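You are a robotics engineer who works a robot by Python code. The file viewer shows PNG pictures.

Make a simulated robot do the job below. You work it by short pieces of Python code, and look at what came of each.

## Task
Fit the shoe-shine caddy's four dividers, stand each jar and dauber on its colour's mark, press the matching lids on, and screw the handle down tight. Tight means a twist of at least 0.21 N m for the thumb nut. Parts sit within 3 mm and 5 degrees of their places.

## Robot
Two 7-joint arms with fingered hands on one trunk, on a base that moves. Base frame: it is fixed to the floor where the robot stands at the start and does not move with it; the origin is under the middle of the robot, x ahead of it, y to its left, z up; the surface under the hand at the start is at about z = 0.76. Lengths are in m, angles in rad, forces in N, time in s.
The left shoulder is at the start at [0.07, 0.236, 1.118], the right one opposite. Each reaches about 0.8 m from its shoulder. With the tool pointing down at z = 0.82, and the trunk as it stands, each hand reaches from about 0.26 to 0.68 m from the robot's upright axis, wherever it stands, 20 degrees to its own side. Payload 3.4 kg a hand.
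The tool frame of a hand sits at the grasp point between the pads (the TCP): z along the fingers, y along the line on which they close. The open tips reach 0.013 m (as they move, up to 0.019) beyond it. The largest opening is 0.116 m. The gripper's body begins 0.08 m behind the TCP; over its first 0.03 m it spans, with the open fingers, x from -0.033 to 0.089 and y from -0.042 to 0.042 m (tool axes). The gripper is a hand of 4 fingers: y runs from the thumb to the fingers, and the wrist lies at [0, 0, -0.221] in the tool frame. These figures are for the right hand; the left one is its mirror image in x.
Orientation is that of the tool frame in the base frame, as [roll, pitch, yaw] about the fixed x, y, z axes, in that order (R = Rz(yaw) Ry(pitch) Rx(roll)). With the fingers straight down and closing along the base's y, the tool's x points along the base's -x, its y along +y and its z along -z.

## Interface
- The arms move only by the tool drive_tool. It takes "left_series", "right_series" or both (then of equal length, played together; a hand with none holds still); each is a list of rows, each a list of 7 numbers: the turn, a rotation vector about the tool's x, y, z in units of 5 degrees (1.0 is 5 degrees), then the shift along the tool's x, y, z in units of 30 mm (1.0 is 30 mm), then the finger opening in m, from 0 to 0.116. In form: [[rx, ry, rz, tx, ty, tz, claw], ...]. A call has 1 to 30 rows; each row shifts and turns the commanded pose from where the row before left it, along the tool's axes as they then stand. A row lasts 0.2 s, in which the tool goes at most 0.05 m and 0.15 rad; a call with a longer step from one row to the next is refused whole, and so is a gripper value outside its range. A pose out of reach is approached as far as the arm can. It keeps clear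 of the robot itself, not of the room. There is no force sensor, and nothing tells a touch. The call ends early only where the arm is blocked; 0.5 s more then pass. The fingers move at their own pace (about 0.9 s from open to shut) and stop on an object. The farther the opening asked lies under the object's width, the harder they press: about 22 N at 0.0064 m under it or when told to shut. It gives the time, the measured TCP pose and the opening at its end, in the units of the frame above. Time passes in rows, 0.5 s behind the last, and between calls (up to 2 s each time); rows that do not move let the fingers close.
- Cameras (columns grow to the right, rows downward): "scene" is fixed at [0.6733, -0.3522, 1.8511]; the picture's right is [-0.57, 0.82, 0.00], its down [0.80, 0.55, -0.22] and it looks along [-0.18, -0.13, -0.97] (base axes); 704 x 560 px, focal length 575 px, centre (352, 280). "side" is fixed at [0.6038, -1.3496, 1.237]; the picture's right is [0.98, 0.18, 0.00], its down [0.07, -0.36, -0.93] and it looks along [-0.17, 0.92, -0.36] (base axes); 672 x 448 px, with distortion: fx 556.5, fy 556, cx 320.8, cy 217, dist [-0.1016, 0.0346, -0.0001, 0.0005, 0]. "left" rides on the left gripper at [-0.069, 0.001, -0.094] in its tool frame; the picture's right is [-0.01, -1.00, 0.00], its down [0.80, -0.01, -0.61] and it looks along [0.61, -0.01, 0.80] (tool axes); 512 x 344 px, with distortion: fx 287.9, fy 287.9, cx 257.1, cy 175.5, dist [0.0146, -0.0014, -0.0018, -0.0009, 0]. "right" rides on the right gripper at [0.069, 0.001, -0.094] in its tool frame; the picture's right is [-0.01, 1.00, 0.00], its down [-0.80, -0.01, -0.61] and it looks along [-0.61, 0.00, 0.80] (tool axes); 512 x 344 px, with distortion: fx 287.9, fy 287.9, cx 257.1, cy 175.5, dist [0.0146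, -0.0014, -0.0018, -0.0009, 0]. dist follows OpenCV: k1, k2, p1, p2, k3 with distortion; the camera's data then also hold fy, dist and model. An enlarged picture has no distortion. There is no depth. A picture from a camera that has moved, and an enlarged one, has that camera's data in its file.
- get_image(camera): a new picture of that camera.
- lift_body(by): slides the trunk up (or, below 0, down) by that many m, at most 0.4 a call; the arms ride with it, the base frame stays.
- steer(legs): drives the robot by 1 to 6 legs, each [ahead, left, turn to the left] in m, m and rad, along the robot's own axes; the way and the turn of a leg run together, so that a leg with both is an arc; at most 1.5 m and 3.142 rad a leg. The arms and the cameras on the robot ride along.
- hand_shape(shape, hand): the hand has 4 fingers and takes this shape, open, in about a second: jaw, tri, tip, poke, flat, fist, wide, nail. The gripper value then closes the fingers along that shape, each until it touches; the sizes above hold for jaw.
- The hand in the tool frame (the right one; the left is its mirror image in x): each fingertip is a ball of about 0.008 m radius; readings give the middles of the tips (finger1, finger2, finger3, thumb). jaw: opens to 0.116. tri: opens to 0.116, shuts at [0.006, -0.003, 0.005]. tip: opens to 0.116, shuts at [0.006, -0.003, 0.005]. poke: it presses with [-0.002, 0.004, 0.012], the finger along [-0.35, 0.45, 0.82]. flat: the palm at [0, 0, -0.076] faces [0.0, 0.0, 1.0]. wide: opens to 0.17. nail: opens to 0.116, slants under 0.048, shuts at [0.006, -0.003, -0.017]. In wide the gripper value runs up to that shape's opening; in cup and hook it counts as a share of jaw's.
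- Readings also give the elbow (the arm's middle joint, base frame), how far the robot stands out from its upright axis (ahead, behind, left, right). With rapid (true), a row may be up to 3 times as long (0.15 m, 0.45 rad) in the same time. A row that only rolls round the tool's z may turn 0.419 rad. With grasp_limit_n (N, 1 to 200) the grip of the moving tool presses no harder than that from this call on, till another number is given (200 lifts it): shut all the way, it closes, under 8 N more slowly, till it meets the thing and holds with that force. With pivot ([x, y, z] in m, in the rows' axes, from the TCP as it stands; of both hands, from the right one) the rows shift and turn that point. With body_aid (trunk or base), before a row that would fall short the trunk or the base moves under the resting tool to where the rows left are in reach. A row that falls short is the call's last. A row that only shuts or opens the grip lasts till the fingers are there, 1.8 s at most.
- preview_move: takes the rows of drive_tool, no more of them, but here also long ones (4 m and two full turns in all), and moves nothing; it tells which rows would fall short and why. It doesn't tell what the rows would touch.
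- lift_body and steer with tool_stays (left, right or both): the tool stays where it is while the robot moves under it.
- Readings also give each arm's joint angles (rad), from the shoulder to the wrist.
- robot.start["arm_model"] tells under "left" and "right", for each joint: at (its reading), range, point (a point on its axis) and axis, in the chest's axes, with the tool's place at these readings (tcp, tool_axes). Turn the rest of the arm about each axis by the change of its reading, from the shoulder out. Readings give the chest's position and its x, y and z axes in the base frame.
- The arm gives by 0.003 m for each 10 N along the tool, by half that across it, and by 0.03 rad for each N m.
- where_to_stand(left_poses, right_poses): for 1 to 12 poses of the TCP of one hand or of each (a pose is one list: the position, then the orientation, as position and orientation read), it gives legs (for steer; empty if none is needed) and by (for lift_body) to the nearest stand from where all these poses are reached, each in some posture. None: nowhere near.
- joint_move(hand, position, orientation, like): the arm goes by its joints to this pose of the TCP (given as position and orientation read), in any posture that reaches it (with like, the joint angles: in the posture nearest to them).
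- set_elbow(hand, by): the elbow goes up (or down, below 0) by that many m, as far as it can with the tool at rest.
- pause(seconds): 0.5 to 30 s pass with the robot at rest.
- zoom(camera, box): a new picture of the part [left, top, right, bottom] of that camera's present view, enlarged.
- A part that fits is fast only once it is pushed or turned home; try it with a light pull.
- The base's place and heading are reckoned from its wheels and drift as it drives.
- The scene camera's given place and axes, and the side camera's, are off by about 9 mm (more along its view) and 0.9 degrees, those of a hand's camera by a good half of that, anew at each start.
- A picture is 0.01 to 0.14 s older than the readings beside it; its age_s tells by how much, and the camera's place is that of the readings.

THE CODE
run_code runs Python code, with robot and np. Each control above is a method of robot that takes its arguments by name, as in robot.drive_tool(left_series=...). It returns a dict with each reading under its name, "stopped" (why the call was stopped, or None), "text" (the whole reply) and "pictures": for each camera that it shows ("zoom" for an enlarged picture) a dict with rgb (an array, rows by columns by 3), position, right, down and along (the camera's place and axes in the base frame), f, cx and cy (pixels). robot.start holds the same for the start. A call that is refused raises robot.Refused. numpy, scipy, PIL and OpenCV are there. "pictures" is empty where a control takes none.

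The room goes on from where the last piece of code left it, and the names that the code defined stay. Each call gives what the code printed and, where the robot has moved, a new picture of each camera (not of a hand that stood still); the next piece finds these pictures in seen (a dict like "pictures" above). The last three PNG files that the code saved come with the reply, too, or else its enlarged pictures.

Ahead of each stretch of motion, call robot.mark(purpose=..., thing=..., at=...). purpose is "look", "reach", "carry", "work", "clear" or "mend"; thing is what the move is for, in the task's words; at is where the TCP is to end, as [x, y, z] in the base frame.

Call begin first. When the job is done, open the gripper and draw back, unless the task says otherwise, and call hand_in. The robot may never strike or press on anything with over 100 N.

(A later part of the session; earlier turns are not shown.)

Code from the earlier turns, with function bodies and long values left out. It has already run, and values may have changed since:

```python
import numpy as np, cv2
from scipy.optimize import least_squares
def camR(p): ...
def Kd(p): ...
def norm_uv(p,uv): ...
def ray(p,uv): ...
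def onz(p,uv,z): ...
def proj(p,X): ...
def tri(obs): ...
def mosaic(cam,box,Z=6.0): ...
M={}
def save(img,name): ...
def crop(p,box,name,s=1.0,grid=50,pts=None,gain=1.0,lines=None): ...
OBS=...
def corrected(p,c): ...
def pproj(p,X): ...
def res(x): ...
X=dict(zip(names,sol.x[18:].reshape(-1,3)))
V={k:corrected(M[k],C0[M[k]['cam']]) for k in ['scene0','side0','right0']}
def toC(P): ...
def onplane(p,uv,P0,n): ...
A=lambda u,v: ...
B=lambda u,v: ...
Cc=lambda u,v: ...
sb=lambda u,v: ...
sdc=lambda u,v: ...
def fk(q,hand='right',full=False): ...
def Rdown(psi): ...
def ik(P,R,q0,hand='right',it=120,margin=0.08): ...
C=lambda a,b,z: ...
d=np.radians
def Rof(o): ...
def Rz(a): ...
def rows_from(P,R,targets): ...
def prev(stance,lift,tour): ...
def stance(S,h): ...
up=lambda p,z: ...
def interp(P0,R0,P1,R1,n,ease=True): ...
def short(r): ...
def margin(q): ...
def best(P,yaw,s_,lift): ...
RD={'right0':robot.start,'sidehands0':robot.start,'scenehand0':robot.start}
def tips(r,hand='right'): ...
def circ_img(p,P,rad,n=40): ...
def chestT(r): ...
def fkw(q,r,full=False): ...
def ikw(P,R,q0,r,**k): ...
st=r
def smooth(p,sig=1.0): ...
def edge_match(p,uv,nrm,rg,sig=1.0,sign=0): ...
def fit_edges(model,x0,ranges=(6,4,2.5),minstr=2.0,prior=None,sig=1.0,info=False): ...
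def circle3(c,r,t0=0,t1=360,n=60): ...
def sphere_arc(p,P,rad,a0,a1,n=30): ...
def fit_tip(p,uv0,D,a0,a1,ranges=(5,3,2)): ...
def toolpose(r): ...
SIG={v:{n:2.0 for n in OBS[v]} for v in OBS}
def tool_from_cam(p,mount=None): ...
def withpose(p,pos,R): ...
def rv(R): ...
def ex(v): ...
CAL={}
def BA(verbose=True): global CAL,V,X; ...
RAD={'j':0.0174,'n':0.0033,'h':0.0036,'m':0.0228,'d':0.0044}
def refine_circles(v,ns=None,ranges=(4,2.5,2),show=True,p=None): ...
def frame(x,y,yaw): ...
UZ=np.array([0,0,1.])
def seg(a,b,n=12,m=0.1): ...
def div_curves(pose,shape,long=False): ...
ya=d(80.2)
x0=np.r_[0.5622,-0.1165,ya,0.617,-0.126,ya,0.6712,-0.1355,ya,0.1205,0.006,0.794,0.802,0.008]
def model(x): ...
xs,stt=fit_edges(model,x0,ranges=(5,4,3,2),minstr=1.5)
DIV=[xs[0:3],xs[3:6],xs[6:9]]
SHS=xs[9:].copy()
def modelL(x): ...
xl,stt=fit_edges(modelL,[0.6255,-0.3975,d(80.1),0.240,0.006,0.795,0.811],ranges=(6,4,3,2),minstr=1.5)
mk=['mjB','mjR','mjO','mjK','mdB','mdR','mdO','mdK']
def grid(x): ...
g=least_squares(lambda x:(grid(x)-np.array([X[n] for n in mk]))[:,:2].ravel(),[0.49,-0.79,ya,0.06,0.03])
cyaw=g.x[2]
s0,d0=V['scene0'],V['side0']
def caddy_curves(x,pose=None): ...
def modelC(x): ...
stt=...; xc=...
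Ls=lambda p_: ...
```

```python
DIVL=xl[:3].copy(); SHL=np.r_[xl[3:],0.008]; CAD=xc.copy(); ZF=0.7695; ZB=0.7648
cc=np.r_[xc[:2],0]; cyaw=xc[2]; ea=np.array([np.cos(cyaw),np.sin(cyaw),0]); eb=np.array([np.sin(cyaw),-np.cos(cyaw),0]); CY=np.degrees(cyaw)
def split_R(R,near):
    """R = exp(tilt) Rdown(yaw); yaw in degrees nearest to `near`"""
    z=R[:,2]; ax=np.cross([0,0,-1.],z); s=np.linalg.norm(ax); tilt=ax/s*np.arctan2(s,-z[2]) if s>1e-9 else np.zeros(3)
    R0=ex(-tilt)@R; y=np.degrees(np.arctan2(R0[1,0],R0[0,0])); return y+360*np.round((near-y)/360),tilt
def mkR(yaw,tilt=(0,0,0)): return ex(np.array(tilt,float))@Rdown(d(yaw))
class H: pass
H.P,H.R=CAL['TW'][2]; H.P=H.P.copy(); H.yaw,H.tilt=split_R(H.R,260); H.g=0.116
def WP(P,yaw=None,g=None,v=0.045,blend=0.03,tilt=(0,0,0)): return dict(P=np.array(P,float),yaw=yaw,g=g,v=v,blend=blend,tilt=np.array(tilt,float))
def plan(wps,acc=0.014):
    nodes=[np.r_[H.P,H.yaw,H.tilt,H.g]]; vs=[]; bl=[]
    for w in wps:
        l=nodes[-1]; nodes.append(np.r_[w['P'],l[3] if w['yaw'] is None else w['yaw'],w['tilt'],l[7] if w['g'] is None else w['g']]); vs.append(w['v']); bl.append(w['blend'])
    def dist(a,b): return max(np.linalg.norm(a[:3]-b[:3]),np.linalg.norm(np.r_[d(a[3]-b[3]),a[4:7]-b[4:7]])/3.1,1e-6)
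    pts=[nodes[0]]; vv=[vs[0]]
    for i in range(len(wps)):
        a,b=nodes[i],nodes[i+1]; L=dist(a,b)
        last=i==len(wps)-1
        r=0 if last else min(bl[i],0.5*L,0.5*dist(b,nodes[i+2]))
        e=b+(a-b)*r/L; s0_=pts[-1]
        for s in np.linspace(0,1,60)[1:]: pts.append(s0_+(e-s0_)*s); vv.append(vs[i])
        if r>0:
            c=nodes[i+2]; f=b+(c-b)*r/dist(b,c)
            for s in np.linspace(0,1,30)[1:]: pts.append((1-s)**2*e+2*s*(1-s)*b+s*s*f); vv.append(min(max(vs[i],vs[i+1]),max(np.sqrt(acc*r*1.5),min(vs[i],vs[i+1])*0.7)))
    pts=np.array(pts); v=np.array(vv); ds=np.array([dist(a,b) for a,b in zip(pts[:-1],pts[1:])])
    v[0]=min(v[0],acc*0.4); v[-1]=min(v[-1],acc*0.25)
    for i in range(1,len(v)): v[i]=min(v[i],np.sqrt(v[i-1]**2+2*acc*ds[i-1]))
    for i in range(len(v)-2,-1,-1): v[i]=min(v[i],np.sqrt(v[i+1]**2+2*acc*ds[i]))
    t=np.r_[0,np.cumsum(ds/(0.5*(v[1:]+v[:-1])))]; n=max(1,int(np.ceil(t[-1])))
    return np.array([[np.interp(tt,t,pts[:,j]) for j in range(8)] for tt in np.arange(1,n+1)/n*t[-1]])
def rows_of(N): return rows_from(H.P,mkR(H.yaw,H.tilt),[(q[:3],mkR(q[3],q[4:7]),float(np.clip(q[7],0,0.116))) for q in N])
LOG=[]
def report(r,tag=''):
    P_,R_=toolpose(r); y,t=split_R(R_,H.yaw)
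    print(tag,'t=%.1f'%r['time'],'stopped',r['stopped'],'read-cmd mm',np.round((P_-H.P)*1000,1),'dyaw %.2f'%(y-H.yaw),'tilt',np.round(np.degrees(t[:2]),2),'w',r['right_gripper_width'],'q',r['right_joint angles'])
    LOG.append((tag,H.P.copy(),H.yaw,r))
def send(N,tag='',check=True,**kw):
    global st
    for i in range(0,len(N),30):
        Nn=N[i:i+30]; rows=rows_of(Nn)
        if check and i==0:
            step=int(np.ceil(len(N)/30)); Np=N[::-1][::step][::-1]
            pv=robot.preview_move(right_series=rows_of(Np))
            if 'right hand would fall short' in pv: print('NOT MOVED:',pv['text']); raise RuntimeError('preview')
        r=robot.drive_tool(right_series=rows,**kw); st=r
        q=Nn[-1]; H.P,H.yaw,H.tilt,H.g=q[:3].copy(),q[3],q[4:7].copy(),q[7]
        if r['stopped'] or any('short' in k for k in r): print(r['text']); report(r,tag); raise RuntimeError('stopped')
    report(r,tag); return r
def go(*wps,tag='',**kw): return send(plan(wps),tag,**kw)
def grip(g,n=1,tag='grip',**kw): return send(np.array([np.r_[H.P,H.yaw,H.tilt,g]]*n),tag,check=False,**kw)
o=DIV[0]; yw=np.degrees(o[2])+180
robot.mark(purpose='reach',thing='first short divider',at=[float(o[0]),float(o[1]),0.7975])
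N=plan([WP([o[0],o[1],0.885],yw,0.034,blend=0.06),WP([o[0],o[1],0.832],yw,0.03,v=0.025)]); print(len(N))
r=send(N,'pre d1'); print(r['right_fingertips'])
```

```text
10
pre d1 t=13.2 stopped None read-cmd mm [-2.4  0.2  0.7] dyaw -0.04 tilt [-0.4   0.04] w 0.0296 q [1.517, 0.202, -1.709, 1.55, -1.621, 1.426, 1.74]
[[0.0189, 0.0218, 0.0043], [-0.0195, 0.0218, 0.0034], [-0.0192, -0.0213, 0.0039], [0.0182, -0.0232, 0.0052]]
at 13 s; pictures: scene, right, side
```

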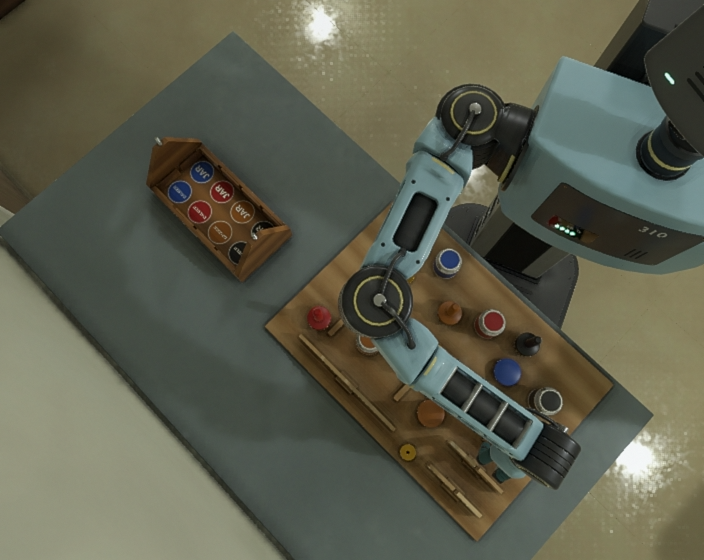

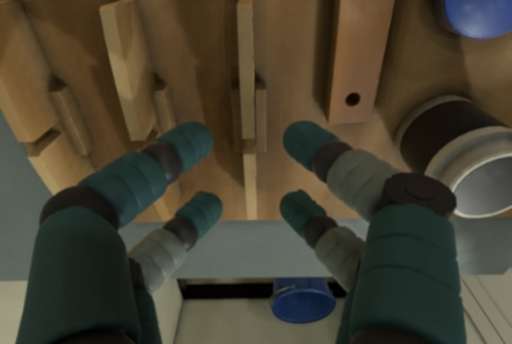

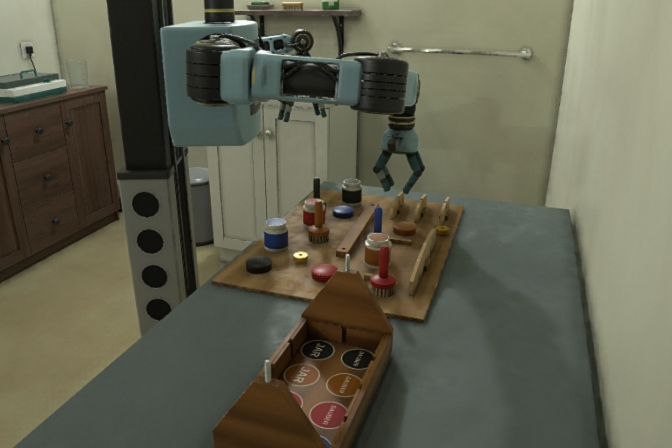

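```python
NV=[3]
def snap(cam,box,Z):
    p=mosaic(cam,box,Z); name='%s_%d'%(cam,NV[0]); NV[0]+=1; p['name']=name; M[name]=p; RD[name]=st
    if cam=='scene': return corrected(p,CAL['Cs'])
    if cam=='side': return corrected(p,CAL['Cd'])
    return p
def read_pose(p=None,r=None):
    P1,R1=toolpose(r or st); P2,R2=tool_from_cam(p if p is not None else seen['right'])
    return (P1+P2)/2,ex(rv(R2@R1.T)/2)@R1
def handview(p,P_,R_): mt,mR=CAL['mount']; return withpose(p,P_+R_@mt,R_@mR)
def locate(p,curves,ranges=(14,8,4,2.5),draw='a.png',extra=None,minstr=1.5,s=1.0):
    P0,R0=read_pose(p)
    def mdl(x):
        v=handview(p,P0+x[:3],ex(x[3:6])@R0); return [(v,c) for c in curves]
    x,stt=fit_edges(mdl,np.zeros(6),ranges,minstr=minstr,prior=lambda x:np.r_[x[:3]/0.001,x[3:]/0.0015]*0.6)
    P_,R_=P0+x[:3],ex(x[3:])@R0; y,t=split_R(R_,H.yaw)
    print('locate',stt,'vs read mm',np.round(x[:3]*1000,1),'deg',np.round(np.degrees(x[3:]),2),'| true-cmd mm',np.round((P_-H.P)*1000,1),'dyaw %.2f'%(y-H.yaw),'tilt',np.round(np.degrees(t[:2]),2))
    v=handview(p,P_,R_)
    if draw: crop(v,[0,0,p['rgb'].shape[1],p['rgb'].shape[0]],draw,s=s,gain=1.3,grid=100,lines=[pproj(v,c) for c in curves+(extra or [])])
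    return P_,R_,v
def dcur(i,keys=None):
    cv=div_curves(DIV[i],SHS); return [c for k,c in cv.items() if k[0]!='vert' and (keys is None or k in keys)]
p=snap('right',[85,0,426,229],3)
near=[('top',-1,-1),('top',1,-1),('slot',-1),('end',-1)]
P_,R_,v=locate(p,dcur(0)+dcur(1,near)+[circle3(X['h2'],0.0036)])
```

```text
locate (209, 228, 0.41) vs read mm [ 1.   1.5 -1. ] deg [ 0.47 -0.24  0.02] | true-cmd mm [-0.6  1.4 -0.7] dyaw -0.03 tilt [ 0.05 -0.21]
at 13 s; pictures: a.png
```

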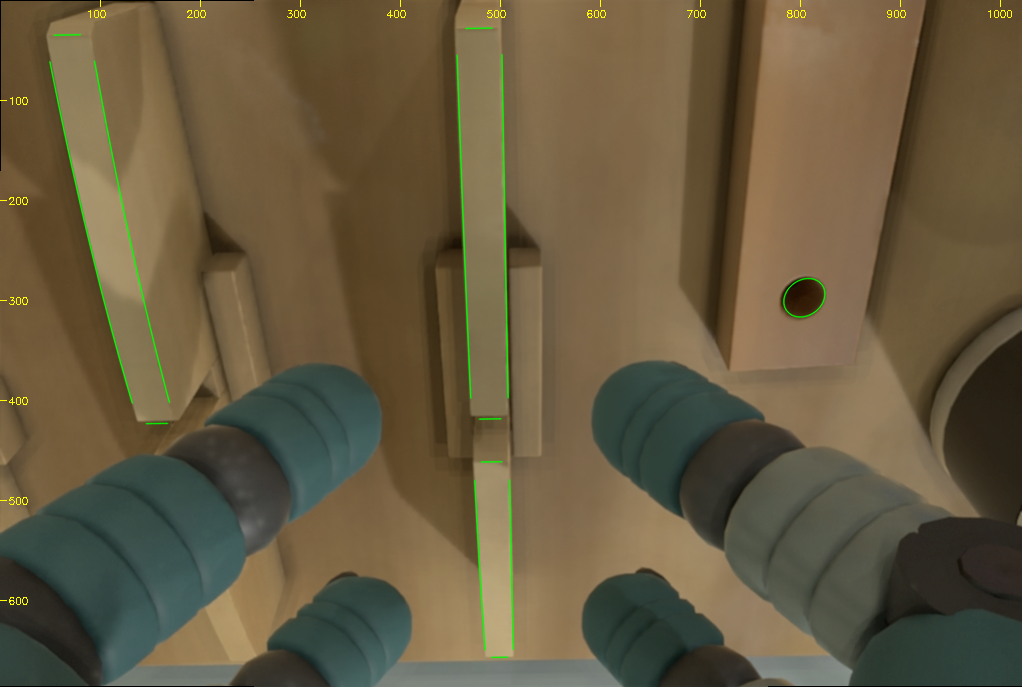

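```python
def locate(p,curves,ranges=(14,8,4,2.5),draw='a.png',extra=None,minstr=1.5,s=1.0,wp=0.8,wr=5):
    P0,R0=read_pose(p)
    def mdl(x):
        v=handview(p,P0+x[:3],ex(x[3:6])@R0); return [(v,c) for c in curves]
    x=np.zeros(6)
    data=None
    for rg in ranges:
        data=[]
        for v,c in mdl(x):
            uv=pproj(v,c); t=np.gradient(uv,axis=0); t/=np.linalg.norm(t,axis=1)[:,None]+1e-12; n=np.c_[t[:,1],-t[:,0]]
            off,g=edge_match(v,uv,n,rg); data.append((uv+off[:,None]*n,n,(g>minstr)*np.minimum(1,g/(3*minstr))))
        def rs(x):
            r=np.concatenate([((pproj(v,c)-q)*n).sum(1)*w for (v,c),(q,n,w) in zip(mdl(x),data)])
            k=max(0.8,rg/4); r=np.sign(r)*k*np.sqrt(np.log1p((r/k)**2))
            return np.r_[r,x[:3]/0.001*wp,x[3:]/0.0015*wr]
        s_=least_squares(rs,x,x_scale=0.001); x=s_.x
    w=np.concatenate([q[2] for q in data]); rr=s_.fun[:len(w)][w>0.3]; stt=(len(rr),len(w),round(float(np.median(np.abs(rr))),2))
    P_,R_=P0+x[:3],ex(x[3:])@R0; y,t=split_R(R_,H.yaw)
    print('locate',stt,'vs read mm',np.round(x[:3]*1000,1),'deg',np.round(np.degrees(x[3:]),2),'| true-cmd mm',np.round((P_-H.P)*1000,1),'dyaw %.2f'%(y-H.yaw),'tilt',np.round(np.degrees(t[:2]),2))
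    v=handview(p,P_,R_)
    if draw: crop(v,[0,0,p['rgb'].shape[1],p['rgb'].shape[0]],draw,s=s,gain=1.3,grid=100,lines=[pproj(v,c) for c in curves+(extra or [])])
    return P_,R_,v
P_,R_,v=locate(p,dcur(0)+dcur(1,near)+[circle3(X['h2'],0.0036)],draw=None)
H.P=P_.copy(); print(H.P)
go(WP([o[0],o[1],0.7975],yw,0.024,v=0.015),tag='down')
r=grip(0.0,tag='close'); print(r['right_fingertips'])
```

```text
locate (222, 228, 0.46) vs read mm [ 1.1  1.8 -1.2] deg [-0. -0. -0.] | true-cmd mm [-0.5  1.7 -0.9] dyaw -0.05 tilt [-0.42  0.02]
[ 0.5619 -0.1153  0.8311]
down t=14.3 stopped None read-cmd mm [-1.  -1.4  0.5] dyaw -0.04 tilt [-0.4   0.04] w 0.0232 q [1.461, 0.194, -1.751, 1.52, -1.669, 1.37, 1.731]
close t=16.4 stopped None read-cmd mm [-1.3 -1.8  0.5] dyaw 0.02 tilt [-0.35 -0.03] w 0.0007 q [1.463, 0.195, -1.751, 1.524, -1.67, 1.37, 1.731]
[[0.0202, 0.0078, 0.0056], [-0.0187, 0.0075, 0.0043], [-0.0189, -0.0083, 0.0035], [0.0187, -0.007, 0.0041]]
at 16 s; pictures: scene, right, side
```

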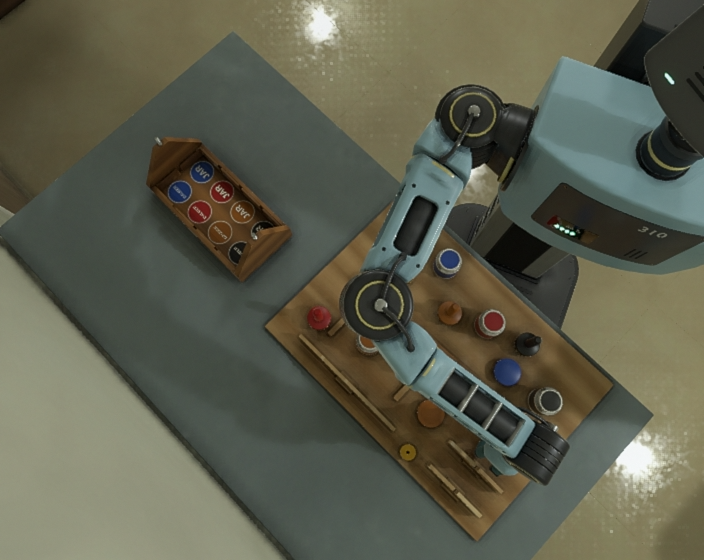

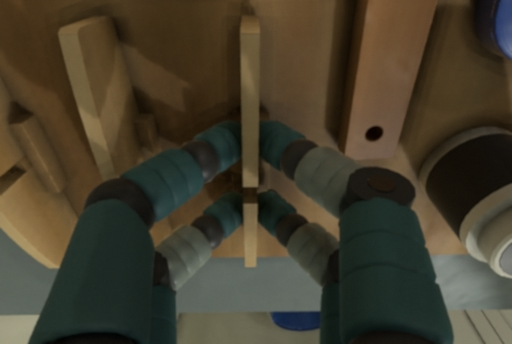

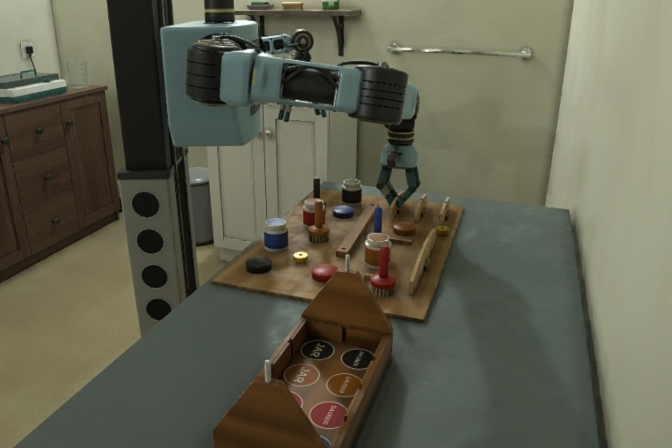

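```python
p=snap('right',[165,0,335,280],3)
pz=snap('side',[350,160,462,234],6)
crop(p,[0,0,520,850],'a.png',gain=1.5,grid=100,s=1.2); crop(pz,[0,0,680,450],'b.png',s=1.8,gain=1.5)
print(st['text'])
```

```text
time: 16.4
left_position: [0.2422, 0.3266, 0.8965]
left_orientation: [3.139, 0.001, -0.836]
left_gripper_width: 0.1159
left_shape: jaw
left_fingertips: [[-0.0192, 0.0653, 0.0047], [0.0186, 0.0665, 0.0048], [0.0191, -0.066, 0.0056], [-0.0198, -0.0658, 0.0056]]
left_joint angles: [1.77, 2.276, -1.667, 2.176, -1.646, 1.689, 0.426]
left_elbow: [-0.0377, 0.2068, 1.0884]
right_position: [0.5611, -0.1188, 0.798]
right_orientation: [-3.14, -0.006, -1.744]
right_gripper_width: 0.0007
right_shape: jaw
right_fingertips: [[0.0202, 0.0078, 0.0056], [-0.0187, 0.0075, 0.0043], [-0.0189, -0.0083, 0.0035], [0.0187, -0.007, 0.0041]]
right_joint angles: [1.463, 0.195, -1.751, 1.524, -1.67, 1.37, 1.731]
right_elbow: [0.5293, -0.4141, 1.0839]
right joints allow a turn about the tool's z of: [1.222, -4.712]
trunk travel left (down, up): [-0.627, 0.313]
robot x, y, heading: [0.1367, -0.2319, 0.217]
stands out: [0.493, 0.263, 0.61, 0.322]
chest position: [0.1411, -0.2297, 1.1185]
chest axes: [[0.9779, 0.2092, -0.0018], [-0.2092, 0.9779, -0.0015], [0.0015, 0.0019, 1.0]]
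at 16 s; pictures: a.png, b.png
```

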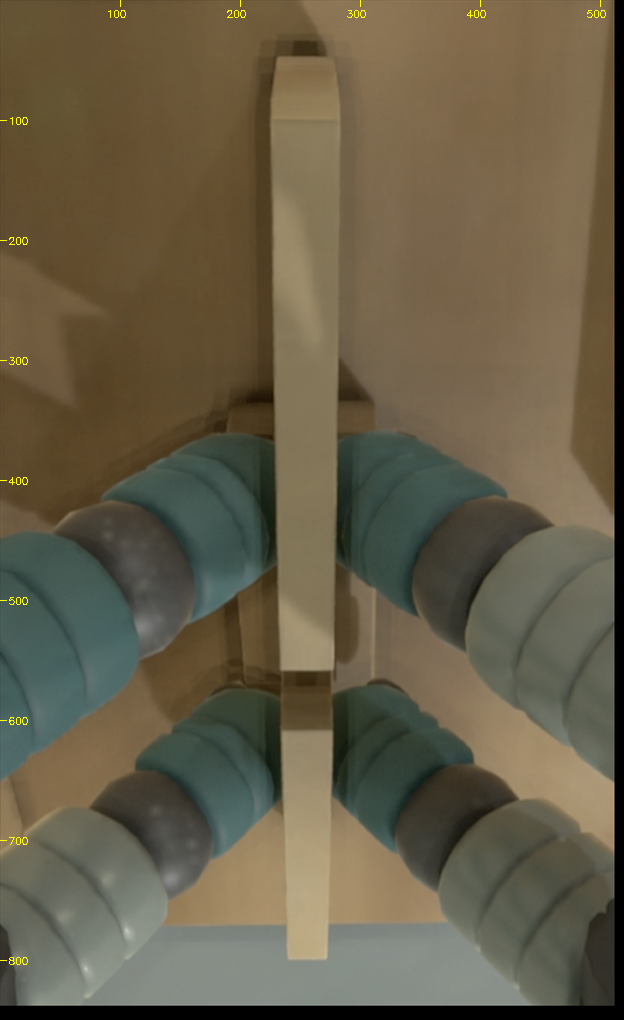

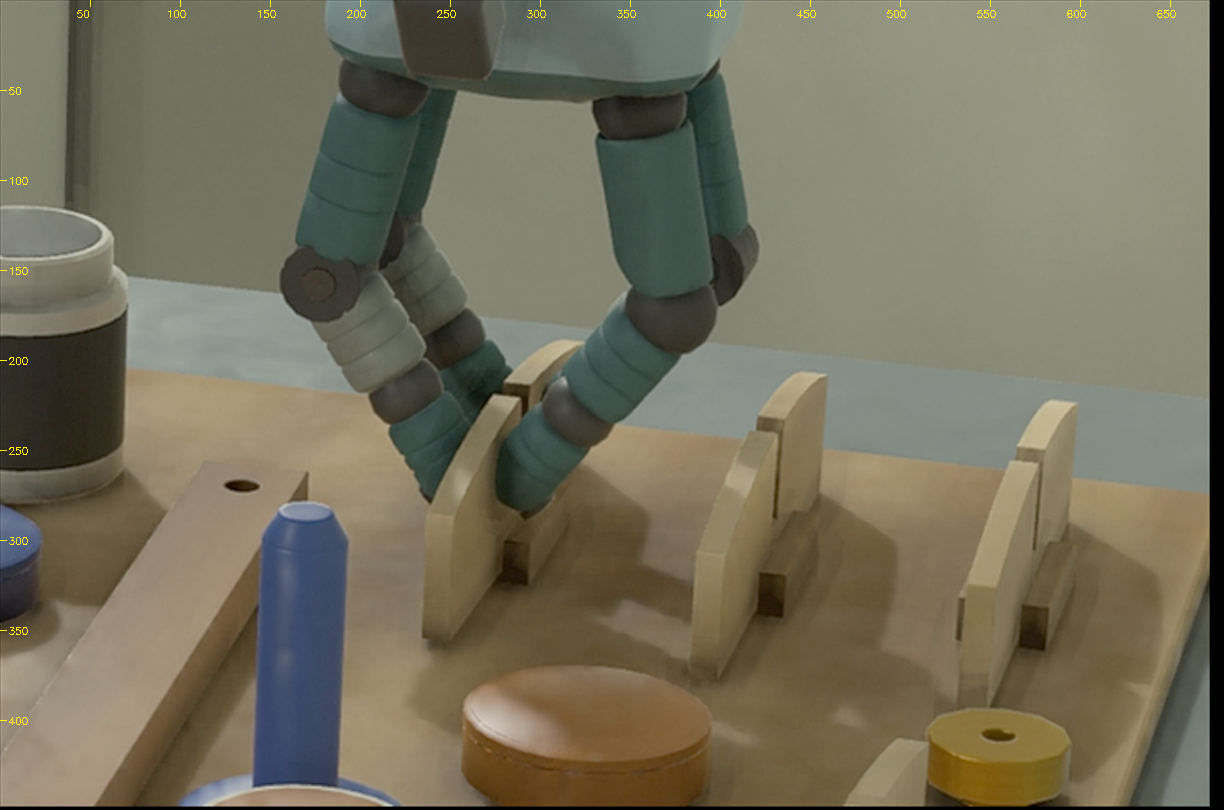

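```python
tgt=C(-0.0601,0,0.8385)
robot.mark(purpose='carry',thing='first short divider',at=[float(tgt[0]),float(tgt[1]),0.802])
r=go(WP(up(H.P,0.82),v=0.015,blend=0.004),WP(up(H.P,0.94),blend=0.07),WP([0.56,-0.55,0.972],205,blend=0.15),WP(up(tgt,0.972),CY+90,blend=0.05),WP(tgt,v=0.035),tag='carry d1'); print(r['right_fingertips'])
```

```text
carry d1 t=23.3 stopped None read-cmd mm [ 1.9 -2.6  1.9] dyaw 0.18 tilt [-0.25  0.1 ] w 0.0008 q [1.496, 2.032, -1.716, 1.457, -1.517, 1.363, 1.377]
[[0.0202, 0.0078, 0.0056], [-0.0187, 0.0075, 0.0043], [-0.0189, -0.0083, 0.0035], [0.0187, -0.007, 0.0041]]
at 23 s; pictures: scene, right, side
```

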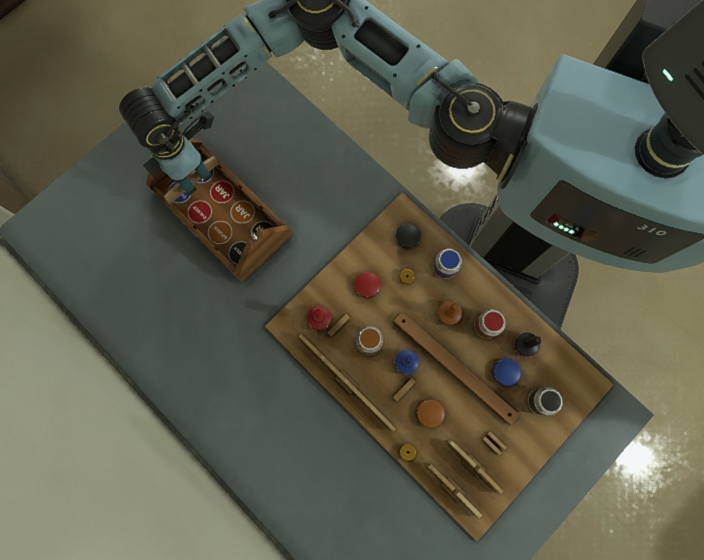

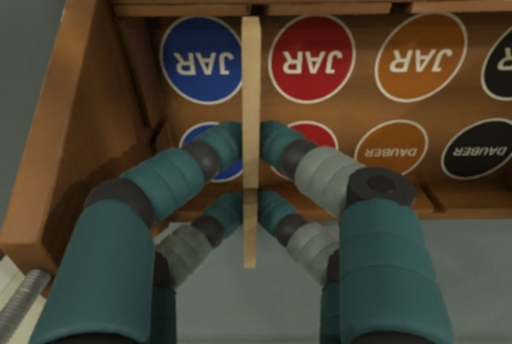

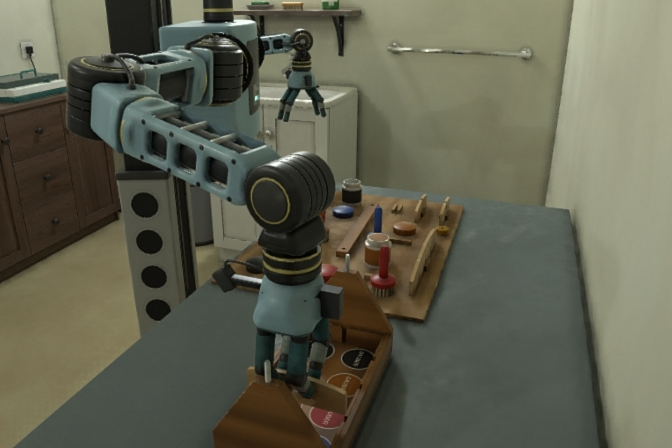

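```python
def mark_curves(ns=None,r=0.0226):
    out=[]
    for n,(a_,b_) in MK.items():
        if ns is None or n in ns: out.append(circle3(C(a_,b_,0.7699),r,n=60))
    return out
PT=0.0602
MK={'jB':(-1.5*PT,-PT/2),'jR':(-.5*PT,-PT/2),'jO':(.5*PT,-PT/2),'jK':(1.5*PT,-PT/2),'dB':(-1.5*PT,PT/2),'dR':(-.5*PT,PT/2),'dO':(.5*PT,PT/2),'dK':(1.5*PT,PT/2)}
def div_local(shape,long=False):
    L,T,ze,zm,w=shape; cv=div_curves((0,0,0),(L,T,ze,zm,w),long); cv={k:c-[0,0,ZB] for k,c in cv.items()}
    for t in(-1,1): cv['bot',t]=seg([-L/2,t*T/2,0],[L/2,t*T/2,0],30,0.05)
    return cv
DS=div_local(SHS); DL=div_local(SHL,True)
ph=snap('right',[85,0,512,286],2.4)
ps=snap('side',[250,350,362,425],6); pc=snap('scene',[140,135,257,228],6)
P_,R_,vh=locate(ph,mark_curves(['jB','jR','jO','dO','dK']),ranges=(16,8,4,2.5),draw=None)
def fit_part(local,sel,P0,R0,ranges=(10,6,3,2),sp=0.002,sr=0.02,**k):
    def mdl(x):
        R=ex(x[3:])@R0; return [(v,P0+x[:3]+local[kk]@R.T) for v,keys in sel for kk in keys]
    x,stt=fit_edges(mdl,np.zeros(6),ranges,prior=lambda x:np.r_[x[:3]/sp,x[3:]/sr],minstr=1.5,**k)
    return P0+x[:3],ex(x[3:])@R0,stt,x
def show_part(local,views,Pp,Rp,s=1.0,names=('a.png','b.png','c.png'),extra=()):
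    for v,nm in zip(views,names):
        crop(v,[0,0,v['rgb'].shape[1],v['rgb'].shape[0]],nm,s=s if v['cam']!='right' else 1.0,gain=1.5,grid=100,lines=[pproj(v,Pp+c@Rp.T) for c in local.values()]+[pproj(v,c) for c in extra])
FLIP=np.diag([1.,-1,-1])
tops=[('top',a_,b_) for a_ in(-1,1) for b_ in(-1,1)]; ends=[('end',-1),('end',1)]; slots=[('slot',-1),('slot',1)]
Pp0=P_+R_@[0,0,0.0327]; Rp0=R_@FLIP
Pp,Rp,stt,x=fit_part(DS,[(vh,tops+ends+slots)],Pp0,Rp0); print(stt,x)
def rel(Pp,Rp):
    e=Rp[:,0]; print('part bottom centre (a,b,z)',toC(Pp),'yaw vs caddy',round((np.degrees(np.arctan2(e[1],e[0]))-CY+45)%90-45,2),'x-slope',round(np.degrees(np.arcsin(e[2])),2),'lean',round(np.degrees(np.arcsin(Rp[2,1])),2))
rel(Pp,Rp)
show_part(DS,[vh,ps,pc],Pp,Rp,s=1.8,extra=mark_curves())
```

```text
locate (269, 300, 0.22) vs read mm [-1.  -1.2 -0.7] deg [ 0.   -0.   -0.01] | true-cmd mm [-0.2 -4.   1.8] dyaw 0.11 tilt [-0.27  0.14]
(111, 112, 0.24) [ 0.0015 -0.0008  0.0008 -0.021  -0.0049 -0.0321]
part bottom centre (a,b,z) [-0.0648  0.0021  0.8084] yaw vs caddy -1.73 x-slope -0.42 lean 1.41
at 23 s; pictures: a.png, b.png, c.png
```

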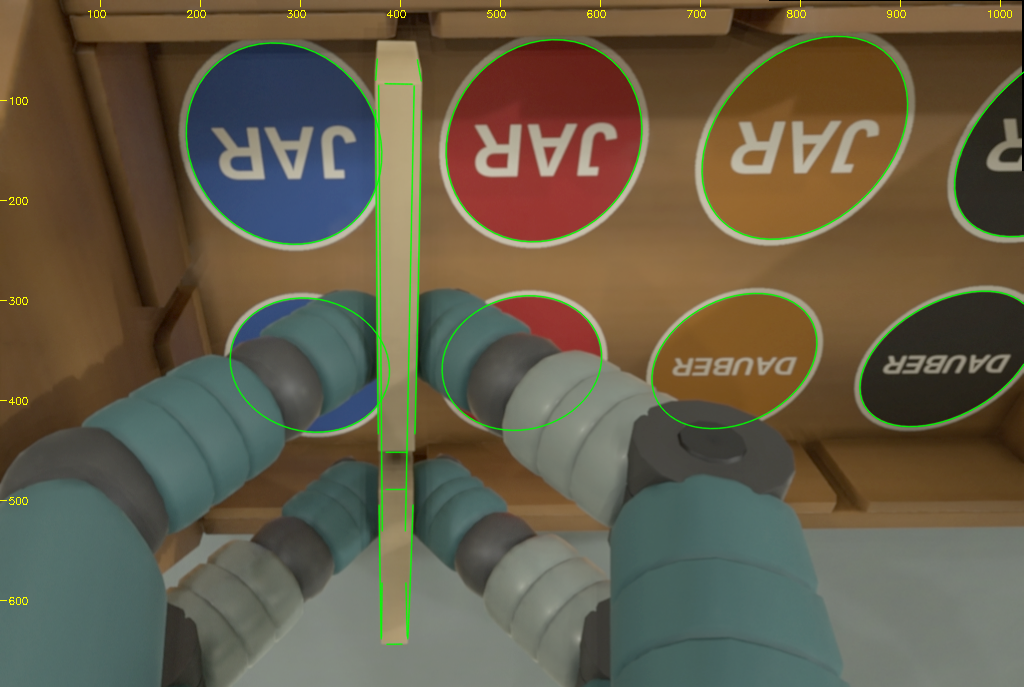

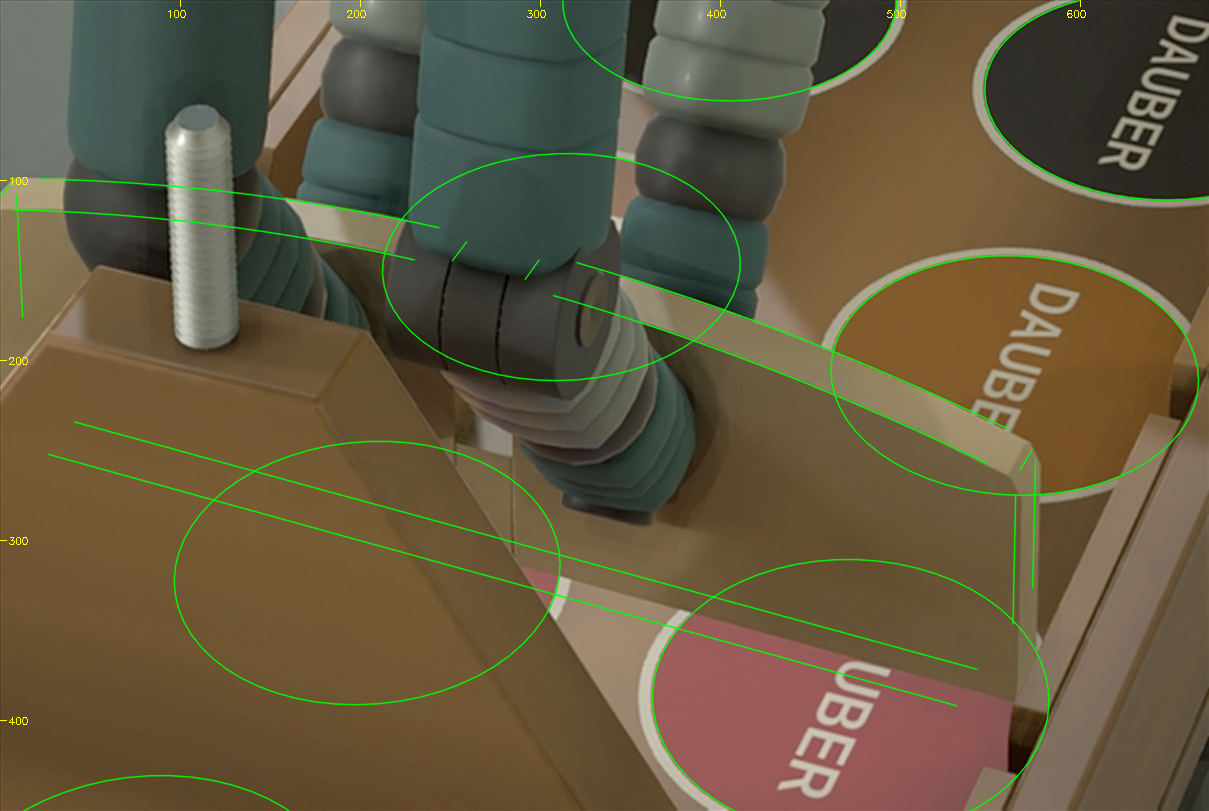

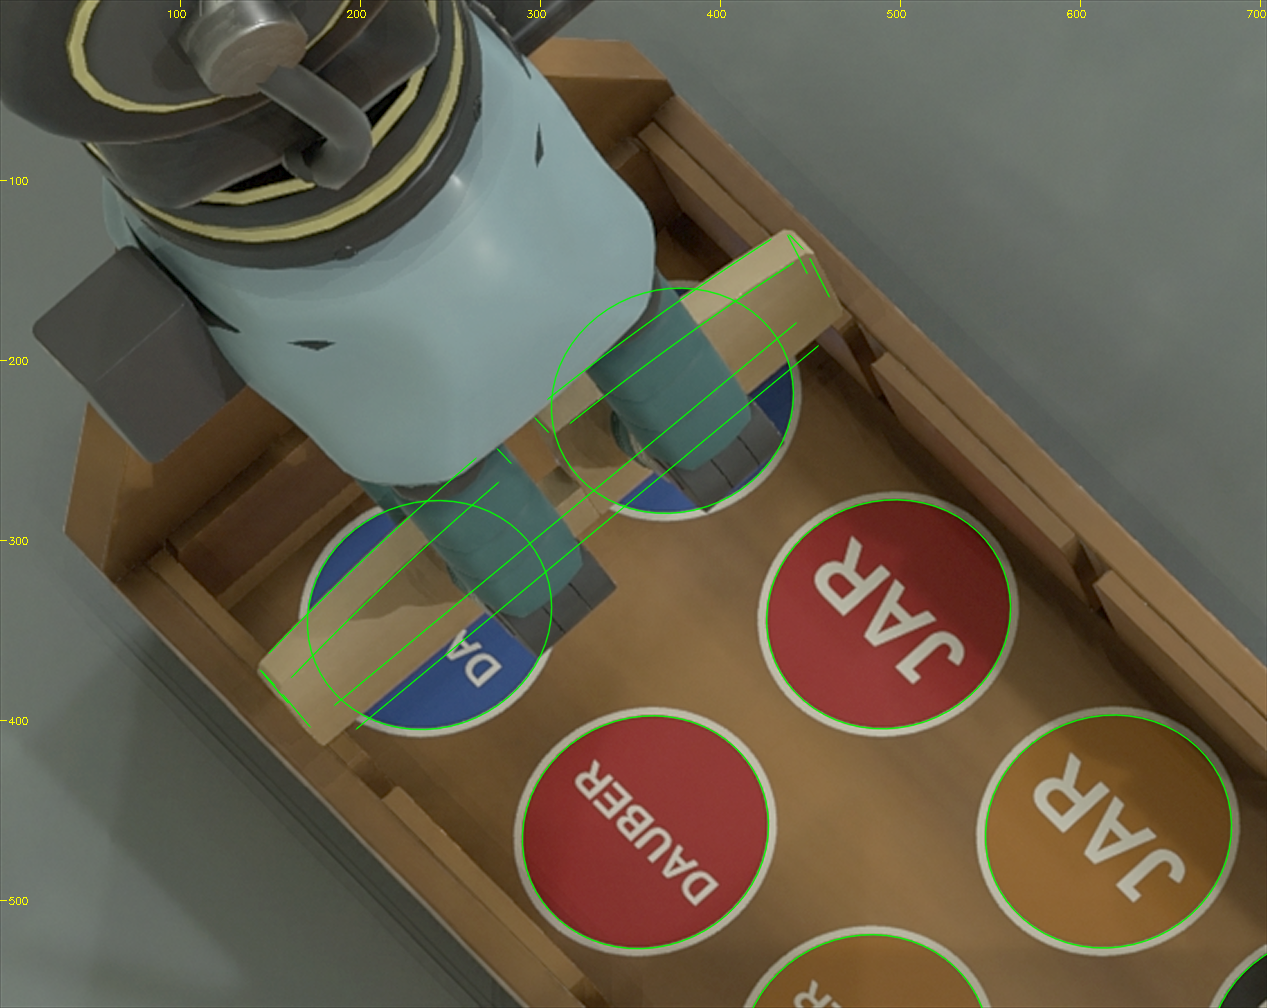

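```python
def fit_div(local,sel,P0,R0,ranges=(10,6,3,2),freebot=False,sr=0.02):
    def mdl(x):
        R=ex(x[3:6])@R0; return [(v,P0+x[:3]+(local[kk]+([0,0,x[6]] if kk[0]=='bot' else 0))@R.T) for v,keys in sel for kk in keys]
    x,stt=fit_edges(mdl,np.zeros(7),ranges,prior=lambda x:np.r_[x[:3]/0.002,x[3:6]/sr,x[6]/(0.003 if freebot else 1e-5)],minstr=1.5)
    return P0+x[:3],ex(x[3:6])@R0,stt,x
print(Rp0)
# local x -> -b ; local y -> -a
sel=[(vh,tops+ends+slots),(ps,[('top',1,-1),('top',-1,-1),('top',1,1),('top',-1,1),('bot',1),('vert',-1,1)]),(pc,[('top',1,1),('top',-1,1),('top',1,-1),('bot',-1),('vert',1,-1),('vert',-1,-1)])]
Pp,Rp,stt,x=fit_div(DS,sel,Pp0+R_@[0.0012,0,-0.0005],Rp0,freebot=True,ranges=(8,5,3,2)); print(stt,x); rel(Pp,Rp)
print('in tool',R_.T@(Pp-P_),np.degrees(rv(R_.T@Rp@FLIP)))
D2={k:c+([0,0,x[6]] if k[0]=='bot' else 0) for k,c in DS.items()}
show_part(D2,[vh,ps,pc],Pp,Rp,s=1.8)
```

```text
[[-0.9844 -0.1759  0.0024]
 [ 0.1759 -0.9844  0.0047]
 [ 0.0015  0.005   1.    ]]
(234, 348, 0.37) [ 0.0005 -0.0008  0.0004 -0.0287 -0.0094 -0.0318  0.0024]
part bottom centre (a,b,z) [-0.0649 -0.0001  0.8085] yaw vs caddy -1.71 x-slope -0.76 lean 1.8
in tool [ 0.0005 -0.0007  0.0318] [ 1.5211 -0.8094  1.8291]
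at 23 s; pictures: a.png, b.png, c.png
```

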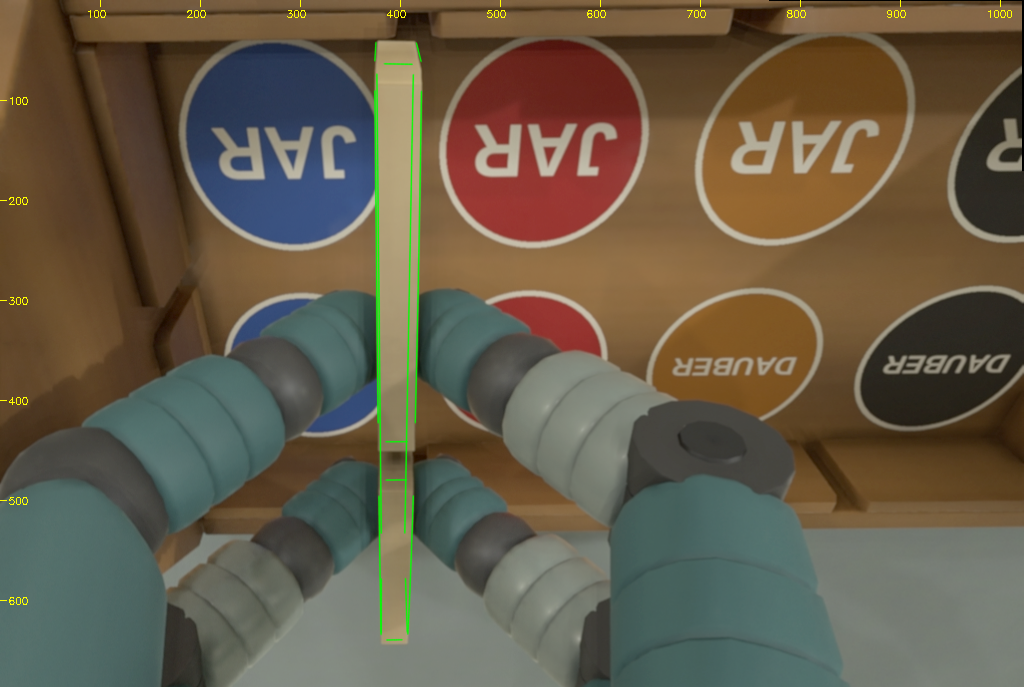

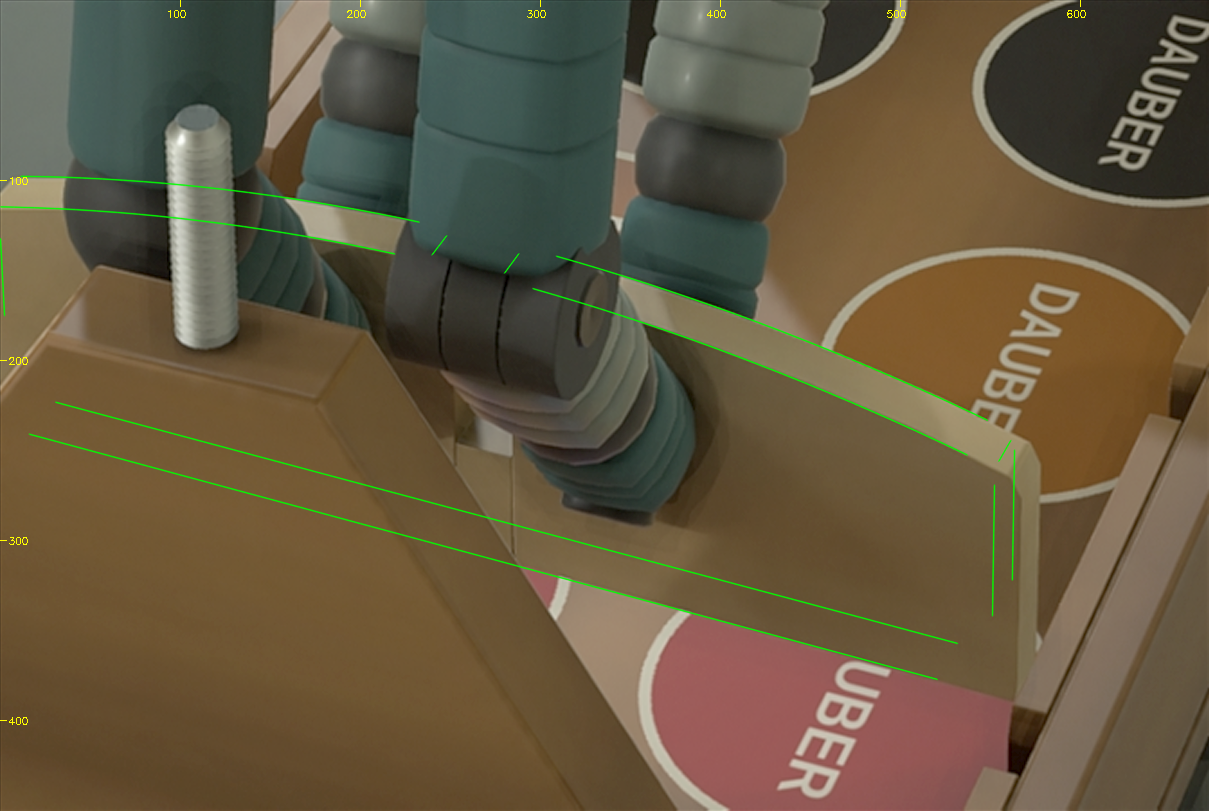

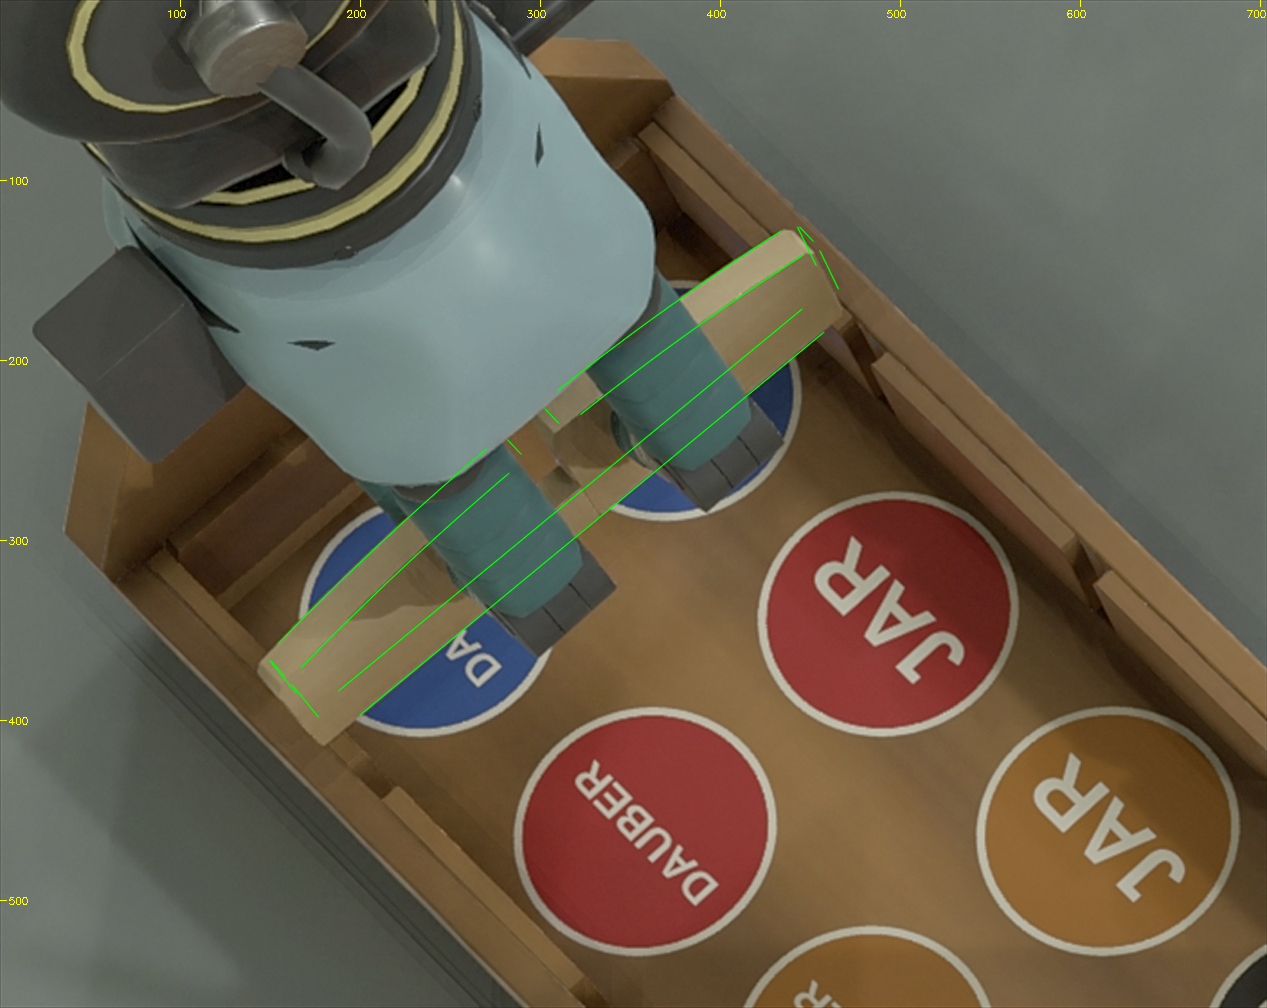

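```python
def mk_local(shape,long=False,dL=0.0007,zb=0.0):
    cv=div_local(shape,long); L,T=shape[:2]
    for sg in(-1,1):
        for t in(-1,1): cv['vert',sg,t]=seg([sg*(L/2+dL),t*T/2,0.026],[sg*(L/2+dL),t*T/2,0.012],12,0)
    for t in(-1,1): cv['bot',t]=cv['bot',t]+[0,0,zb]
    return cv
Pi=C(-0.0648,0.0021,0.8084); Ri=Rp
def mdl(x):
    loc=mk_local(SHS,False,x[7],x[6]); R=ex(x[3:6])@Ri
    return [(v,Pi+x[:3]+loc[kk]@R.T) for v,keys in sel for kk in keys]
sel=[(vh,tops+ends+slots),(ps,[('top',1,-1),('top',-1,-1),('top',1,1),('top',-1,1),('bot',1),('vert',-1,1),('vert',-1,-1)]),(pc,[('top',1,1),('top',-1,1),('top',1,-1),('bot',-1),('vert',1,-1),('vert',-1,-1)])]
x,stt=fit_edges(mdl,np.r_[np.zeros(6),0.002,0.0007],(5,3,2),minstr=1.5); print(x,stt)
Pp=Pi+x[:3]; Rp=ex(x[3:6])@Ri; rel(Pp,Rp); print('in tool',R_.T@(Pp-P_),np.degrees(rv(R_.T@Rp@FLIP)))
DS=mk_local(SHS,False,x[7],x[6]); zbS=x[6]
show_part(DS,[vh,ps,pc],Pp,Rp,s=1.8)
```

```text
[-0.0003 -0.      0.0002  0.0056  0.0078 -0.0008  0.0025  0.0009] (301, 360, 0.34)
part bottom centre (a,b,z) [-0.0649  0.0018  0.8086] yaw vs caddy -1.76 x-slope -0.25 lean 1.58
in tool [-0.0013 -0.0006  0.0317] [ 1.2904 -0.3104  1.87  ]
at 23 s; pictures: a.png, b.png, c.png
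```

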